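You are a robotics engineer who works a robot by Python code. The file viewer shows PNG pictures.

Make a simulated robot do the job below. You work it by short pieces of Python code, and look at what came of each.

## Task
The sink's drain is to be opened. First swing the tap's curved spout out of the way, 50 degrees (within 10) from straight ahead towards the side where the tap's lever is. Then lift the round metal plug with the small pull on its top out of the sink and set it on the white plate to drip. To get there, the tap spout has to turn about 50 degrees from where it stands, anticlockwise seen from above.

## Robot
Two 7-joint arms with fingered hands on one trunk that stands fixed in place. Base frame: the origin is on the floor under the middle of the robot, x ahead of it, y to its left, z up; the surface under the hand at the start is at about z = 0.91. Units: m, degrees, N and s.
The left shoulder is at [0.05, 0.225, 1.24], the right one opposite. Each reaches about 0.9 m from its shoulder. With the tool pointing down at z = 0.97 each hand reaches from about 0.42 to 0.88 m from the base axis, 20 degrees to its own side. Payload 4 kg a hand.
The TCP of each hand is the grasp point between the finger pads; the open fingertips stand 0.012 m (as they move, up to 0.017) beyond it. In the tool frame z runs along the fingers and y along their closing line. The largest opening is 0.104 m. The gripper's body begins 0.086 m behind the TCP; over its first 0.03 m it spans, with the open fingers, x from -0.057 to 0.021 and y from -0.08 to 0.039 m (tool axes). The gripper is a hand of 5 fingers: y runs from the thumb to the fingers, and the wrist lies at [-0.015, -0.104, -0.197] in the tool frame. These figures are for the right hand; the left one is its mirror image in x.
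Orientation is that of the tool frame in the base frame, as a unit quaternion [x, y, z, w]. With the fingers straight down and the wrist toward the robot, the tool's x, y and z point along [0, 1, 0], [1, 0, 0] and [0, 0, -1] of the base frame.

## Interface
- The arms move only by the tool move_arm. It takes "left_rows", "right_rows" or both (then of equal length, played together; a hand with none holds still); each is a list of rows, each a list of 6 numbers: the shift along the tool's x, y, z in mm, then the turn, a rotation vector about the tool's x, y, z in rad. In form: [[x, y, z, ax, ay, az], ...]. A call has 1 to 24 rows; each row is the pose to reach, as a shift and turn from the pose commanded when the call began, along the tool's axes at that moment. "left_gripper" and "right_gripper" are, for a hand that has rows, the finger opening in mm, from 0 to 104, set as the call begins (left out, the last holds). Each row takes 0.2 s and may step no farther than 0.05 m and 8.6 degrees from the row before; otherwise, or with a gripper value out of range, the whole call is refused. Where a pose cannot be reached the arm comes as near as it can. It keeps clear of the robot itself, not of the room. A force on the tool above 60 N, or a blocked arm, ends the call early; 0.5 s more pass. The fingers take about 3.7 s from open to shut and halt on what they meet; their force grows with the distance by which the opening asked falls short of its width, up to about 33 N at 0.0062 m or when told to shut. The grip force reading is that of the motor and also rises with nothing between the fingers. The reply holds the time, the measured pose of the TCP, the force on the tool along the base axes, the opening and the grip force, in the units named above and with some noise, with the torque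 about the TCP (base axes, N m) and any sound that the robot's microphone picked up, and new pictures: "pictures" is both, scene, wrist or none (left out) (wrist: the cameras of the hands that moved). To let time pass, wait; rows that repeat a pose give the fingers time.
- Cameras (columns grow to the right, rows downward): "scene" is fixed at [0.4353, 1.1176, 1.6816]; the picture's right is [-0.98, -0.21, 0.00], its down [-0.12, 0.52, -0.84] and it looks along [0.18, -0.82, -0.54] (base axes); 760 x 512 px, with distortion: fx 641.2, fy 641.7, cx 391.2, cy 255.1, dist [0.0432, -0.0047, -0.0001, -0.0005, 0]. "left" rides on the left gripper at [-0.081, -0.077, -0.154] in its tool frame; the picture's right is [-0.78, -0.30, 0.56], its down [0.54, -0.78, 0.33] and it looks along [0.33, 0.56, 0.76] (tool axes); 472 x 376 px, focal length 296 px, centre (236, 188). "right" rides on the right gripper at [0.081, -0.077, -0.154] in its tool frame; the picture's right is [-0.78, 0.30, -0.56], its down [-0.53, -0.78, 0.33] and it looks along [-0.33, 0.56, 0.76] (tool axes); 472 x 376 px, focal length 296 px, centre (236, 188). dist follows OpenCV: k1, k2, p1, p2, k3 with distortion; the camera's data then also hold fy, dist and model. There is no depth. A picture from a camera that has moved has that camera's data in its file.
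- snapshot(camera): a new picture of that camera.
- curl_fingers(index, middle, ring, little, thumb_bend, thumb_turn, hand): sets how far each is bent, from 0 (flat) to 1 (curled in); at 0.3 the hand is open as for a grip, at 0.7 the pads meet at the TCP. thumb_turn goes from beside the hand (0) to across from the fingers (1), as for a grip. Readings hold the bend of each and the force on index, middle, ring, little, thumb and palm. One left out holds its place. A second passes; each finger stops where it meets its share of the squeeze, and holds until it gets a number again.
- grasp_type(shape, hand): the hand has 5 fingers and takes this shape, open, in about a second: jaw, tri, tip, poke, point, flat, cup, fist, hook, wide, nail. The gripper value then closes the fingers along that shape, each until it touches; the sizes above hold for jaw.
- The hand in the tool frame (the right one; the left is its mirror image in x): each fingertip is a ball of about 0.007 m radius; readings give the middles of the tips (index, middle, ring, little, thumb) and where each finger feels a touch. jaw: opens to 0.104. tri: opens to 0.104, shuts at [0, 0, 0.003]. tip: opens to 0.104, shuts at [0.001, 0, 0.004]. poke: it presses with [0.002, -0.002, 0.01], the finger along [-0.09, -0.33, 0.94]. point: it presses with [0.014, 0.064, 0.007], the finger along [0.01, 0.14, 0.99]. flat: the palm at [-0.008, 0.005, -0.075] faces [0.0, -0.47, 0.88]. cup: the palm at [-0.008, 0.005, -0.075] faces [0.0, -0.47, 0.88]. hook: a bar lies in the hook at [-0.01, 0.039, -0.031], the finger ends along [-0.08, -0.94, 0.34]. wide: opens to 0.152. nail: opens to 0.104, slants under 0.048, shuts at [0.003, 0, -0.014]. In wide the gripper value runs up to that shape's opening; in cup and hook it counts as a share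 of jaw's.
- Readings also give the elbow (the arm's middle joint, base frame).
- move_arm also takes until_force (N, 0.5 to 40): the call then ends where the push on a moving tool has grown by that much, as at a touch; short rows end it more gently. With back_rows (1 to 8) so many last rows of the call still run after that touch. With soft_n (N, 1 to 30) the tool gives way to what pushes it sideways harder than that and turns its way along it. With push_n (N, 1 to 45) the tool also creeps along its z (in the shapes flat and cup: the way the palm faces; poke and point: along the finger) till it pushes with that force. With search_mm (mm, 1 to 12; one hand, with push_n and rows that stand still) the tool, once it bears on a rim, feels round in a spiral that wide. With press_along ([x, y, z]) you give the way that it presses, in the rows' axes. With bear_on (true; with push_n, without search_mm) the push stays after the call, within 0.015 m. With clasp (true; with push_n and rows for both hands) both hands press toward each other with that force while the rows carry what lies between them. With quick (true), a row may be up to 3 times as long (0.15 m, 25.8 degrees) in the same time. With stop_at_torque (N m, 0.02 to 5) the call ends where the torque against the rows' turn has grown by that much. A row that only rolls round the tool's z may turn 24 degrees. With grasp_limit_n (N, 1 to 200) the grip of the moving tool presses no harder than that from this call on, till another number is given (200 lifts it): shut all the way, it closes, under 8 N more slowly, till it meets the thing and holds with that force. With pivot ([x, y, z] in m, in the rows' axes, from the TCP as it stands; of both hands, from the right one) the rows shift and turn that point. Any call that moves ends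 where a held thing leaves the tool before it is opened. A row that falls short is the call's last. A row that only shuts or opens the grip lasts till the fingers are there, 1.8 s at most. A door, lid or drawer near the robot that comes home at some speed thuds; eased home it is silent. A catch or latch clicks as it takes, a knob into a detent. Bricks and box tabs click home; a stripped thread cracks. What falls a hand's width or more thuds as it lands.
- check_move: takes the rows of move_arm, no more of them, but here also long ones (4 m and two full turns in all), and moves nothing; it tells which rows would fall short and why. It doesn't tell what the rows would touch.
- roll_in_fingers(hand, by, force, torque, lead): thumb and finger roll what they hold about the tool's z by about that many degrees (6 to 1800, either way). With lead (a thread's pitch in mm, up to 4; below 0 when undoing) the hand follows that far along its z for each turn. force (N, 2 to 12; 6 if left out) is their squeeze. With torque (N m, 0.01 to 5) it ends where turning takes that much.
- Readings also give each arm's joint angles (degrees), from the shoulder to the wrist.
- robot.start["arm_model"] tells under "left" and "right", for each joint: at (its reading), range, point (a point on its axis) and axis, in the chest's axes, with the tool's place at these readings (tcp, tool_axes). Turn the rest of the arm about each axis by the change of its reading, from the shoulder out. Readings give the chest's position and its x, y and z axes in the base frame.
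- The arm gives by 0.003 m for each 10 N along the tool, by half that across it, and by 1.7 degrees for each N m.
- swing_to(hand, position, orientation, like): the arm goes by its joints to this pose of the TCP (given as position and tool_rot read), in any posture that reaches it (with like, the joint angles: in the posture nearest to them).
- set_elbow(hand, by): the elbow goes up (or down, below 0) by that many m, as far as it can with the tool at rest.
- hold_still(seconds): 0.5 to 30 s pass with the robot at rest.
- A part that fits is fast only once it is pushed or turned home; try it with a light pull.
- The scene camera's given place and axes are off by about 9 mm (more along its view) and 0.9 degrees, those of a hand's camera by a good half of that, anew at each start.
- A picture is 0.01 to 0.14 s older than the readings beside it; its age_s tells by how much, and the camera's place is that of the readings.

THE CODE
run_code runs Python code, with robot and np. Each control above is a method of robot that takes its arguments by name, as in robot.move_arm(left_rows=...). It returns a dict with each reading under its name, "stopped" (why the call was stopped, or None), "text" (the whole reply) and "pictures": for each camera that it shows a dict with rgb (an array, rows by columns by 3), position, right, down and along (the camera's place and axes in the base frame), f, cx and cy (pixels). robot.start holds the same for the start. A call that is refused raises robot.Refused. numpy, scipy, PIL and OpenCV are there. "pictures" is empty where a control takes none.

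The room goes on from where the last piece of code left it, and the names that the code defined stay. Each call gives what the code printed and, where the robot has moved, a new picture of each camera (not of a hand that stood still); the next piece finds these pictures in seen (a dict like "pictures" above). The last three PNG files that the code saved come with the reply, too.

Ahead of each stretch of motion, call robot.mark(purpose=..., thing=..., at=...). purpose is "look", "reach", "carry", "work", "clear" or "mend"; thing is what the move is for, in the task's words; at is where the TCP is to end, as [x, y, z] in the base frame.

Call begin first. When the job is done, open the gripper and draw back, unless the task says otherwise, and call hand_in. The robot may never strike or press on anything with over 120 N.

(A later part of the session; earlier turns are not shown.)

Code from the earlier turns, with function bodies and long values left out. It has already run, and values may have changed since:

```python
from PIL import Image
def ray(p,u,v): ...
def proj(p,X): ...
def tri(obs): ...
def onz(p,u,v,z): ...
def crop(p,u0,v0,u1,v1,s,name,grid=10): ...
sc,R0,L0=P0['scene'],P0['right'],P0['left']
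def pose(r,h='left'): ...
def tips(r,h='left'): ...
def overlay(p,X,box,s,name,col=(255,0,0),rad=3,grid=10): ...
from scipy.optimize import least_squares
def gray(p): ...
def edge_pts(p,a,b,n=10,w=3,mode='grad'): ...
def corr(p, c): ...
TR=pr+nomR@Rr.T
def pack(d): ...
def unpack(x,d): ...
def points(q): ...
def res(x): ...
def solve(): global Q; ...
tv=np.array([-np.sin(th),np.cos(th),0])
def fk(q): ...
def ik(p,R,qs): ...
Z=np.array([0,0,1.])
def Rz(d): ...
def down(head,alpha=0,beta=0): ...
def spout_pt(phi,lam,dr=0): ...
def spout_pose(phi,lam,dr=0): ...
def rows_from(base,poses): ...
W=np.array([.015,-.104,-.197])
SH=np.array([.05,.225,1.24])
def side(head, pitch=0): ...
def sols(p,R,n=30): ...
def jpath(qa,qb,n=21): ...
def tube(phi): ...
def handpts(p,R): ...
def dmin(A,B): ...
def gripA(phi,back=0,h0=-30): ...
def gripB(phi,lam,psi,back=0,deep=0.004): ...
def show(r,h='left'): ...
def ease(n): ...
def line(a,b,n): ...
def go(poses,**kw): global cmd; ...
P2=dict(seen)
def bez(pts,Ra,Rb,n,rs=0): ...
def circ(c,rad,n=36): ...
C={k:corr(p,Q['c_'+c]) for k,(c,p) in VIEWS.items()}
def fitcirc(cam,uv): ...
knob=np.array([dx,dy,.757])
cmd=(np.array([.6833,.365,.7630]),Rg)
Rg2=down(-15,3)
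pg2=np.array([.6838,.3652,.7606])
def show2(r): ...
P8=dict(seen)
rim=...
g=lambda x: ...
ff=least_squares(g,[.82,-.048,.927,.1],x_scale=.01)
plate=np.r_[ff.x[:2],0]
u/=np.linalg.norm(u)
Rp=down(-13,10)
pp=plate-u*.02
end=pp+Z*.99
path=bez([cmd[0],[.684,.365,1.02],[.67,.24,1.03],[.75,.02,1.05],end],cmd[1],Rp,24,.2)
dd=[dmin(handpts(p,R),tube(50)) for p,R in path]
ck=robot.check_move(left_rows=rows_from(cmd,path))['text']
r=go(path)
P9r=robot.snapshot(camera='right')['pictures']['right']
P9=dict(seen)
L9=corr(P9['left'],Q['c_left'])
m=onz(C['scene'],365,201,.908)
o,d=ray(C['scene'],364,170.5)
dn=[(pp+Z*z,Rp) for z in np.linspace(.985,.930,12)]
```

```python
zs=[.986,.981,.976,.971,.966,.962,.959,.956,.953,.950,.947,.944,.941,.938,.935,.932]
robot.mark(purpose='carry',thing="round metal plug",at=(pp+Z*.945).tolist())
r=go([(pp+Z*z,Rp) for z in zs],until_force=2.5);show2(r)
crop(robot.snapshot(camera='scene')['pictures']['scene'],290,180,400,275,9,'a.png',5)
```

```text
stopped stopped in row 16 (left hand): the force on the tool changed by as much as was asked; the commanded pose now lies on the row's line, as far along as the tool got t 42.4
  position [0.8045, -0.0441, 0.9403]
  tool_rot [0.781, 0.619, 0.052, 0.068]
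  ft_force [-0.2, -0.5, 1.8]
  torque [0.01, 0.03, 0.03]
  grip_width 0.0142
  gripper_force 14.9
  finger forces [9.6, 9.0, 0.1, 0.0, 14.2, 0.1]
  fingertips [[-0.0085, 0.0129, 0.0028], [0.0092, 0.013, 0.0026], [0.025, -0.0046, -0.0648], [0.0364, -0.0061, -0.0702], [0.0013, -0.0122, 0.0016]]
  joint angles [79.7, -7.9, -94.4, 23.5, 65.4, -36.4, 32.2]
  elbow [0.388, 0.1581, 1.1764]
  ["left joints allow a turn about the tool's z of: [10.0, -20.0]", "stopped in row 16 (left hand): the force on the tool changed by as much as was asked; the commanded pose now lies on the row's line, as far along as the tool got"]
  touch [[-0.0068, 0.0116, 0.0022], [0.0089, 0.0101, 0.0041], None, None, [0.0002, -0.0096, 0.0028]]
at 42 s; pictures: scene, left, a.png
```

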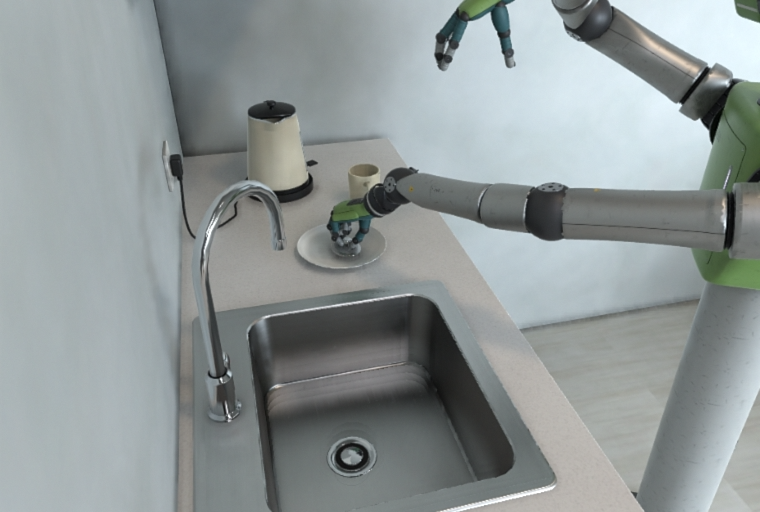

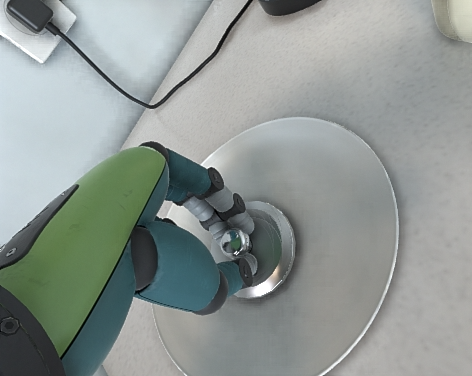

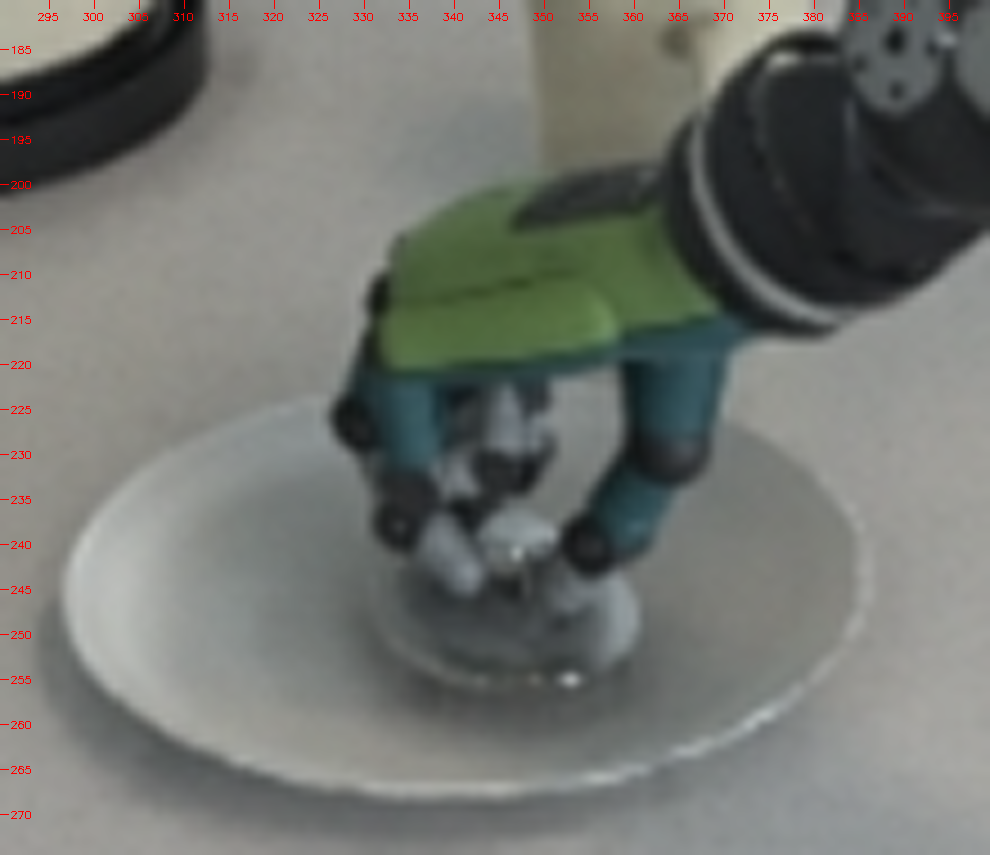

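```python
cmd=(pp+Z*.940,Rp)
home=np.array([.66,.06,1.03])
path=bez([cmd[0],cmd[0]+Z*.085-u*.004,cmd[0]+Z*.09-u*.03,home],Rp,Rp,14)
ck=robot.check_move(left_rows=rows_from(cmd,path))['text'];print(ck)
print([(p-cmd[0]).round(3).tolist() for p,R in path[:5]],min(dmin(handpts(p,R),TR) for p,R in path))
robot.mark(purpose='clear',thing="round metal plug",at=home.tolist())
r=go([cmd],left_gripper=31);show2(r)
```

```text
every row is in reach
left fingertips at the last pose, as now bent (base frame): [[0.671, 0.049, 1.029], [0.675, 0.066, 1.029], [0.651, 0.088, 1.093], [0.651, 0.1, 1.098], [0.649, 0.064, 1.026]]
[[-0.001, 0.0, 0.01], [-0.002, 0.001, 0.023], [-0.004, 0.002, 0.039], [-0.01, 0.005, 0.055], [-0.02, 0.011, 0.07]] 0.1090367685124469
stopped None t 43.9
  position [0.8046, -0.0441, 0.94]
  tool_rot [0.781, 0.619, 0.052, 0.068]
  ft_force [-0.1, -0.2, -0.2]
  torque [0.02, 0.01, 0.02]
  grip_width 0.0345
  gripper_force 0.1
  finger forces [0.0, 0.0, 0.0, 0.0, 0.0, 0.0]
  fingertips [[-0.0089, 0.0224, 0.0032], [0.0098, 0.023, 0.0038], [0.0251, -0.007, -0.0592], [0.0375, -0.0071, -0.0633], [0.0014, -0.0246, 0.0022]]
  joint angles [79.7, -7.9, -94.4, 23.6, 65.3, -36.4, 32.3]
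  elbow [0.388, 0.1581, 1.1764]
  ["left joints allow a turn about the tool's z of: [10.0, -20.0]"]
  touch None
at 44 s; pictures: scene, left
```

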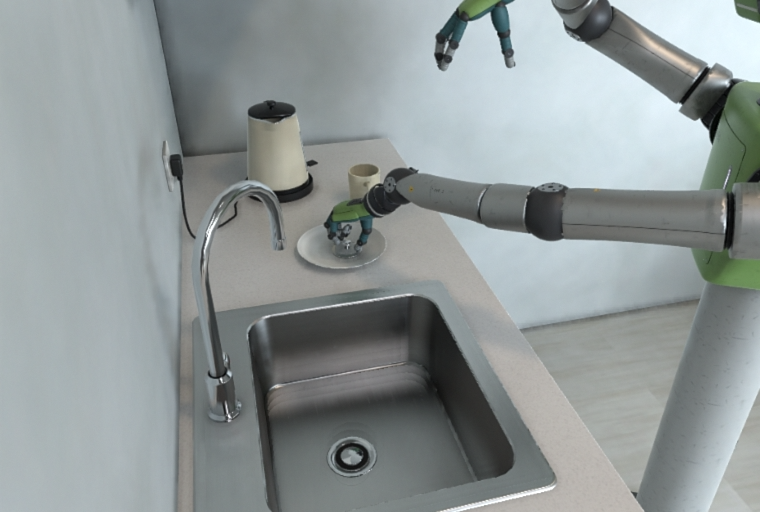

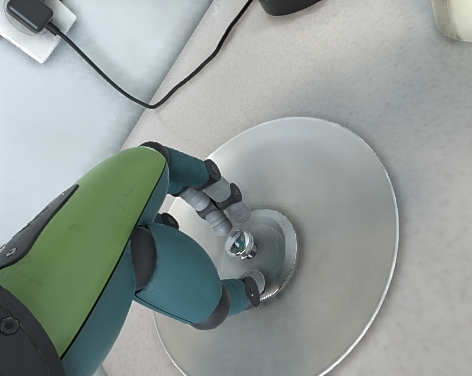

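```python
robot.mark(purpose='clear',thing="round metal plug",at=home.tolist())
r=go(path,left_gripper=100);show2(r)
sF=robot.snapshot(camera='scene')['pictures']['scene']
overlay(corr(sF,Q['c_scene']),np.vstack([tube(40)[-8:],tube(50)[-20:],tube(60)[-8:]]),(180,150,400,290),5,'a.png',rad=2)
Image.fromarray(np.hstack([crop(sc,160,90,410,490,3,None,0),crop(sF,160,90,410,490,3,None,0)])).save('b.png')
crop(robot.snapshot(camera='right')['pictures']['right'],0,0,270,280,4,'c.png')
```

```text
stopped None t 47.2
  position [0.6598, 0.0605, 1.0296]
  tool_rot [0.781, 0.619, 0.052, 0.069]
  ft_force [-0.2, 0.3, -0.7]
  torque [-0.02, 0.01, -0.01]
  grip_width 0.0973
  gripper_force 0.0
  finger forces [0.1, 0.0, 0.1, 0.1, 0.0, 0.0]
  fingertips [[-0.0091, 0.0562, 0.004], [0.0077, 0.0567, 0.0038], [0.0259, -0.0072, -0.0547], [0.0365, -0.008, -0.0619], [-0.0003, -0.0583, 0.0014]]
  joint angles [91.3, 31.0, -97.4, 93.6, 49.0, -56.3, 64.9]
  elbow [0.3602, 0.3898, 1.2439]
  ["left joints allow a turn about the tool's z of: [130.0, -140.0]"]
  touch None
at 47 s; pictures: scene, left, a.png, b.png, c.png
```

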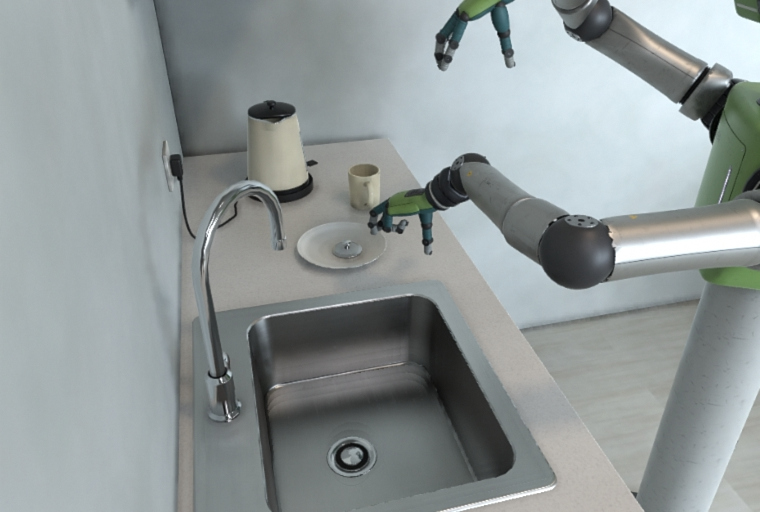

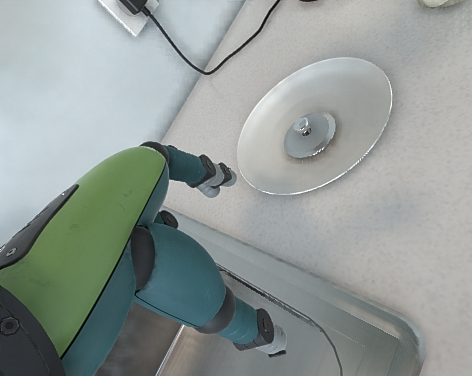

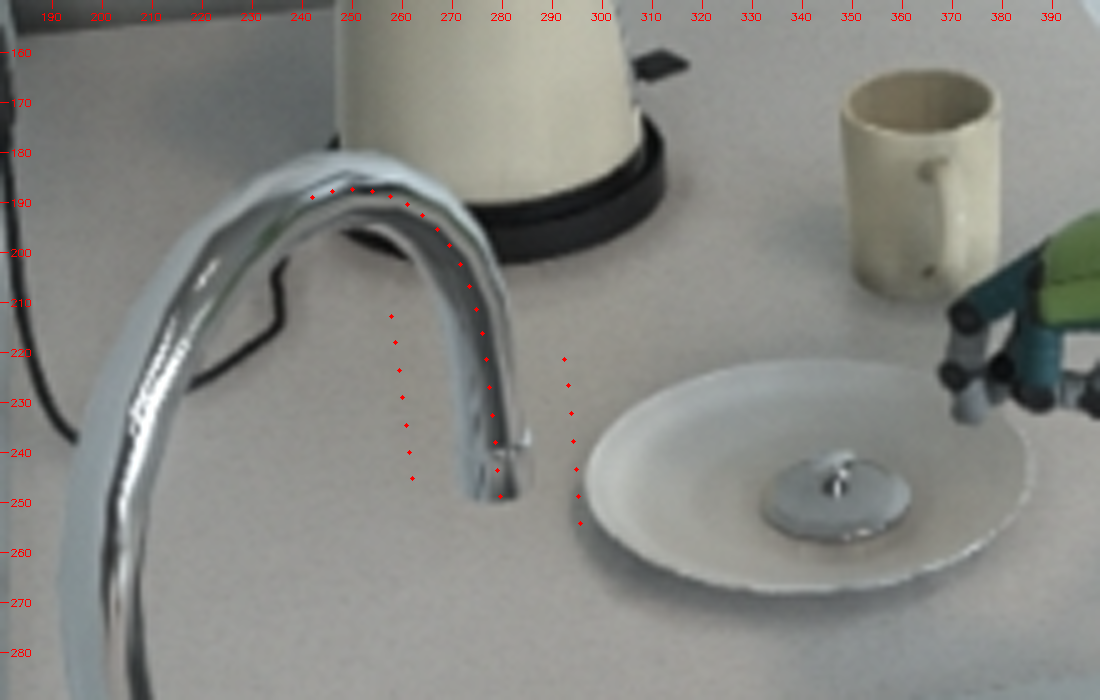

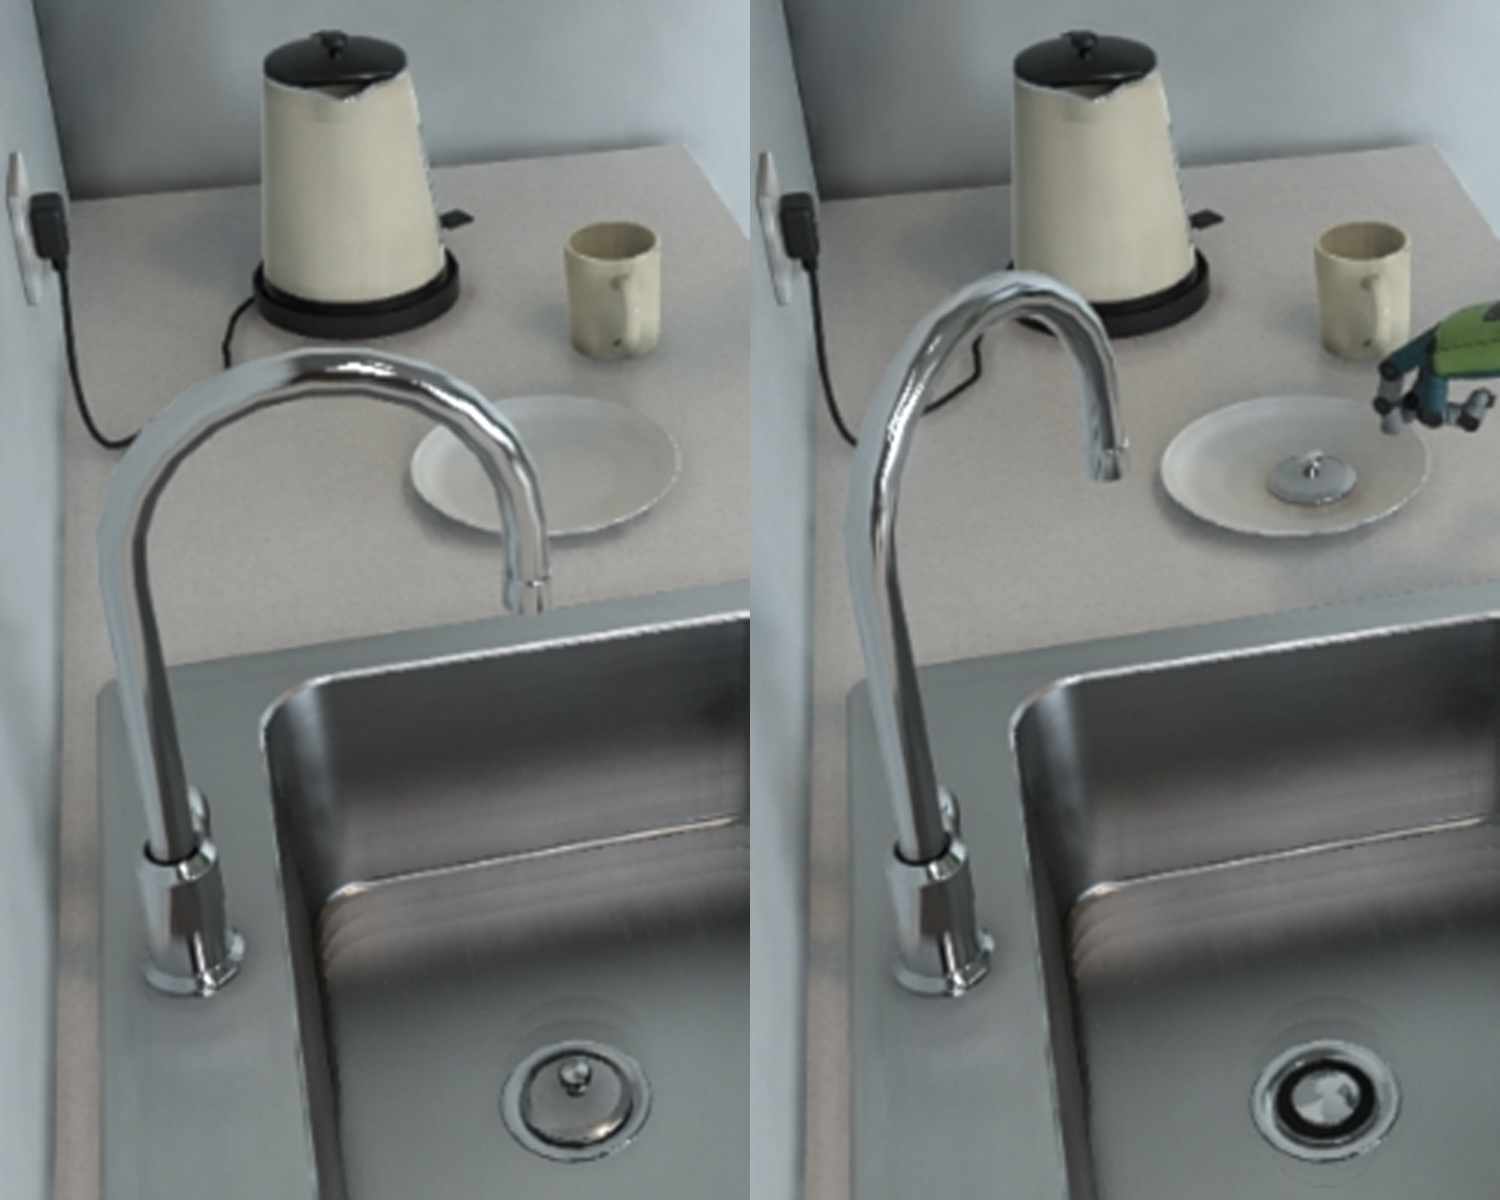

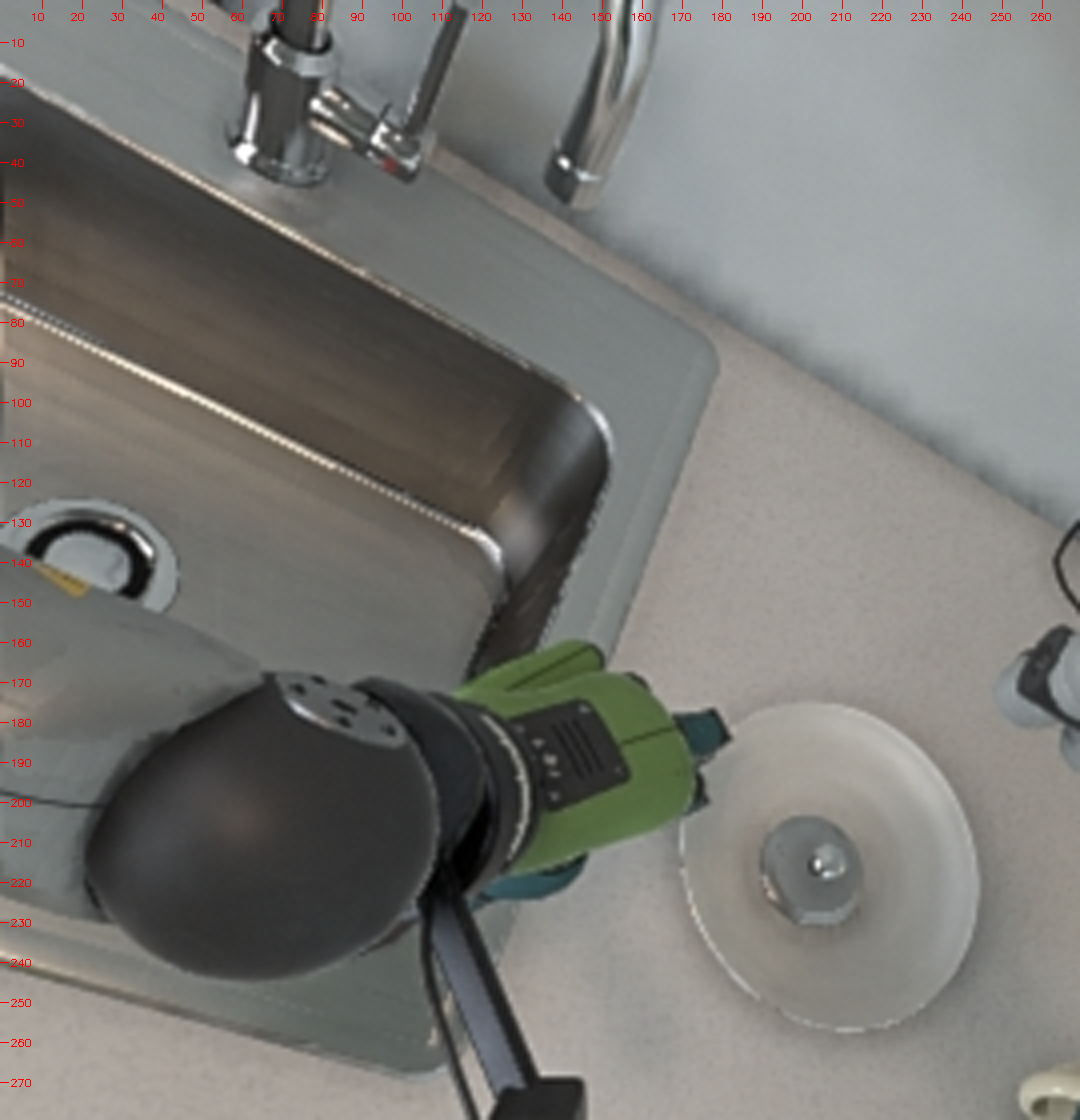

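Request:
hand_in()

```text
Handed in.
```

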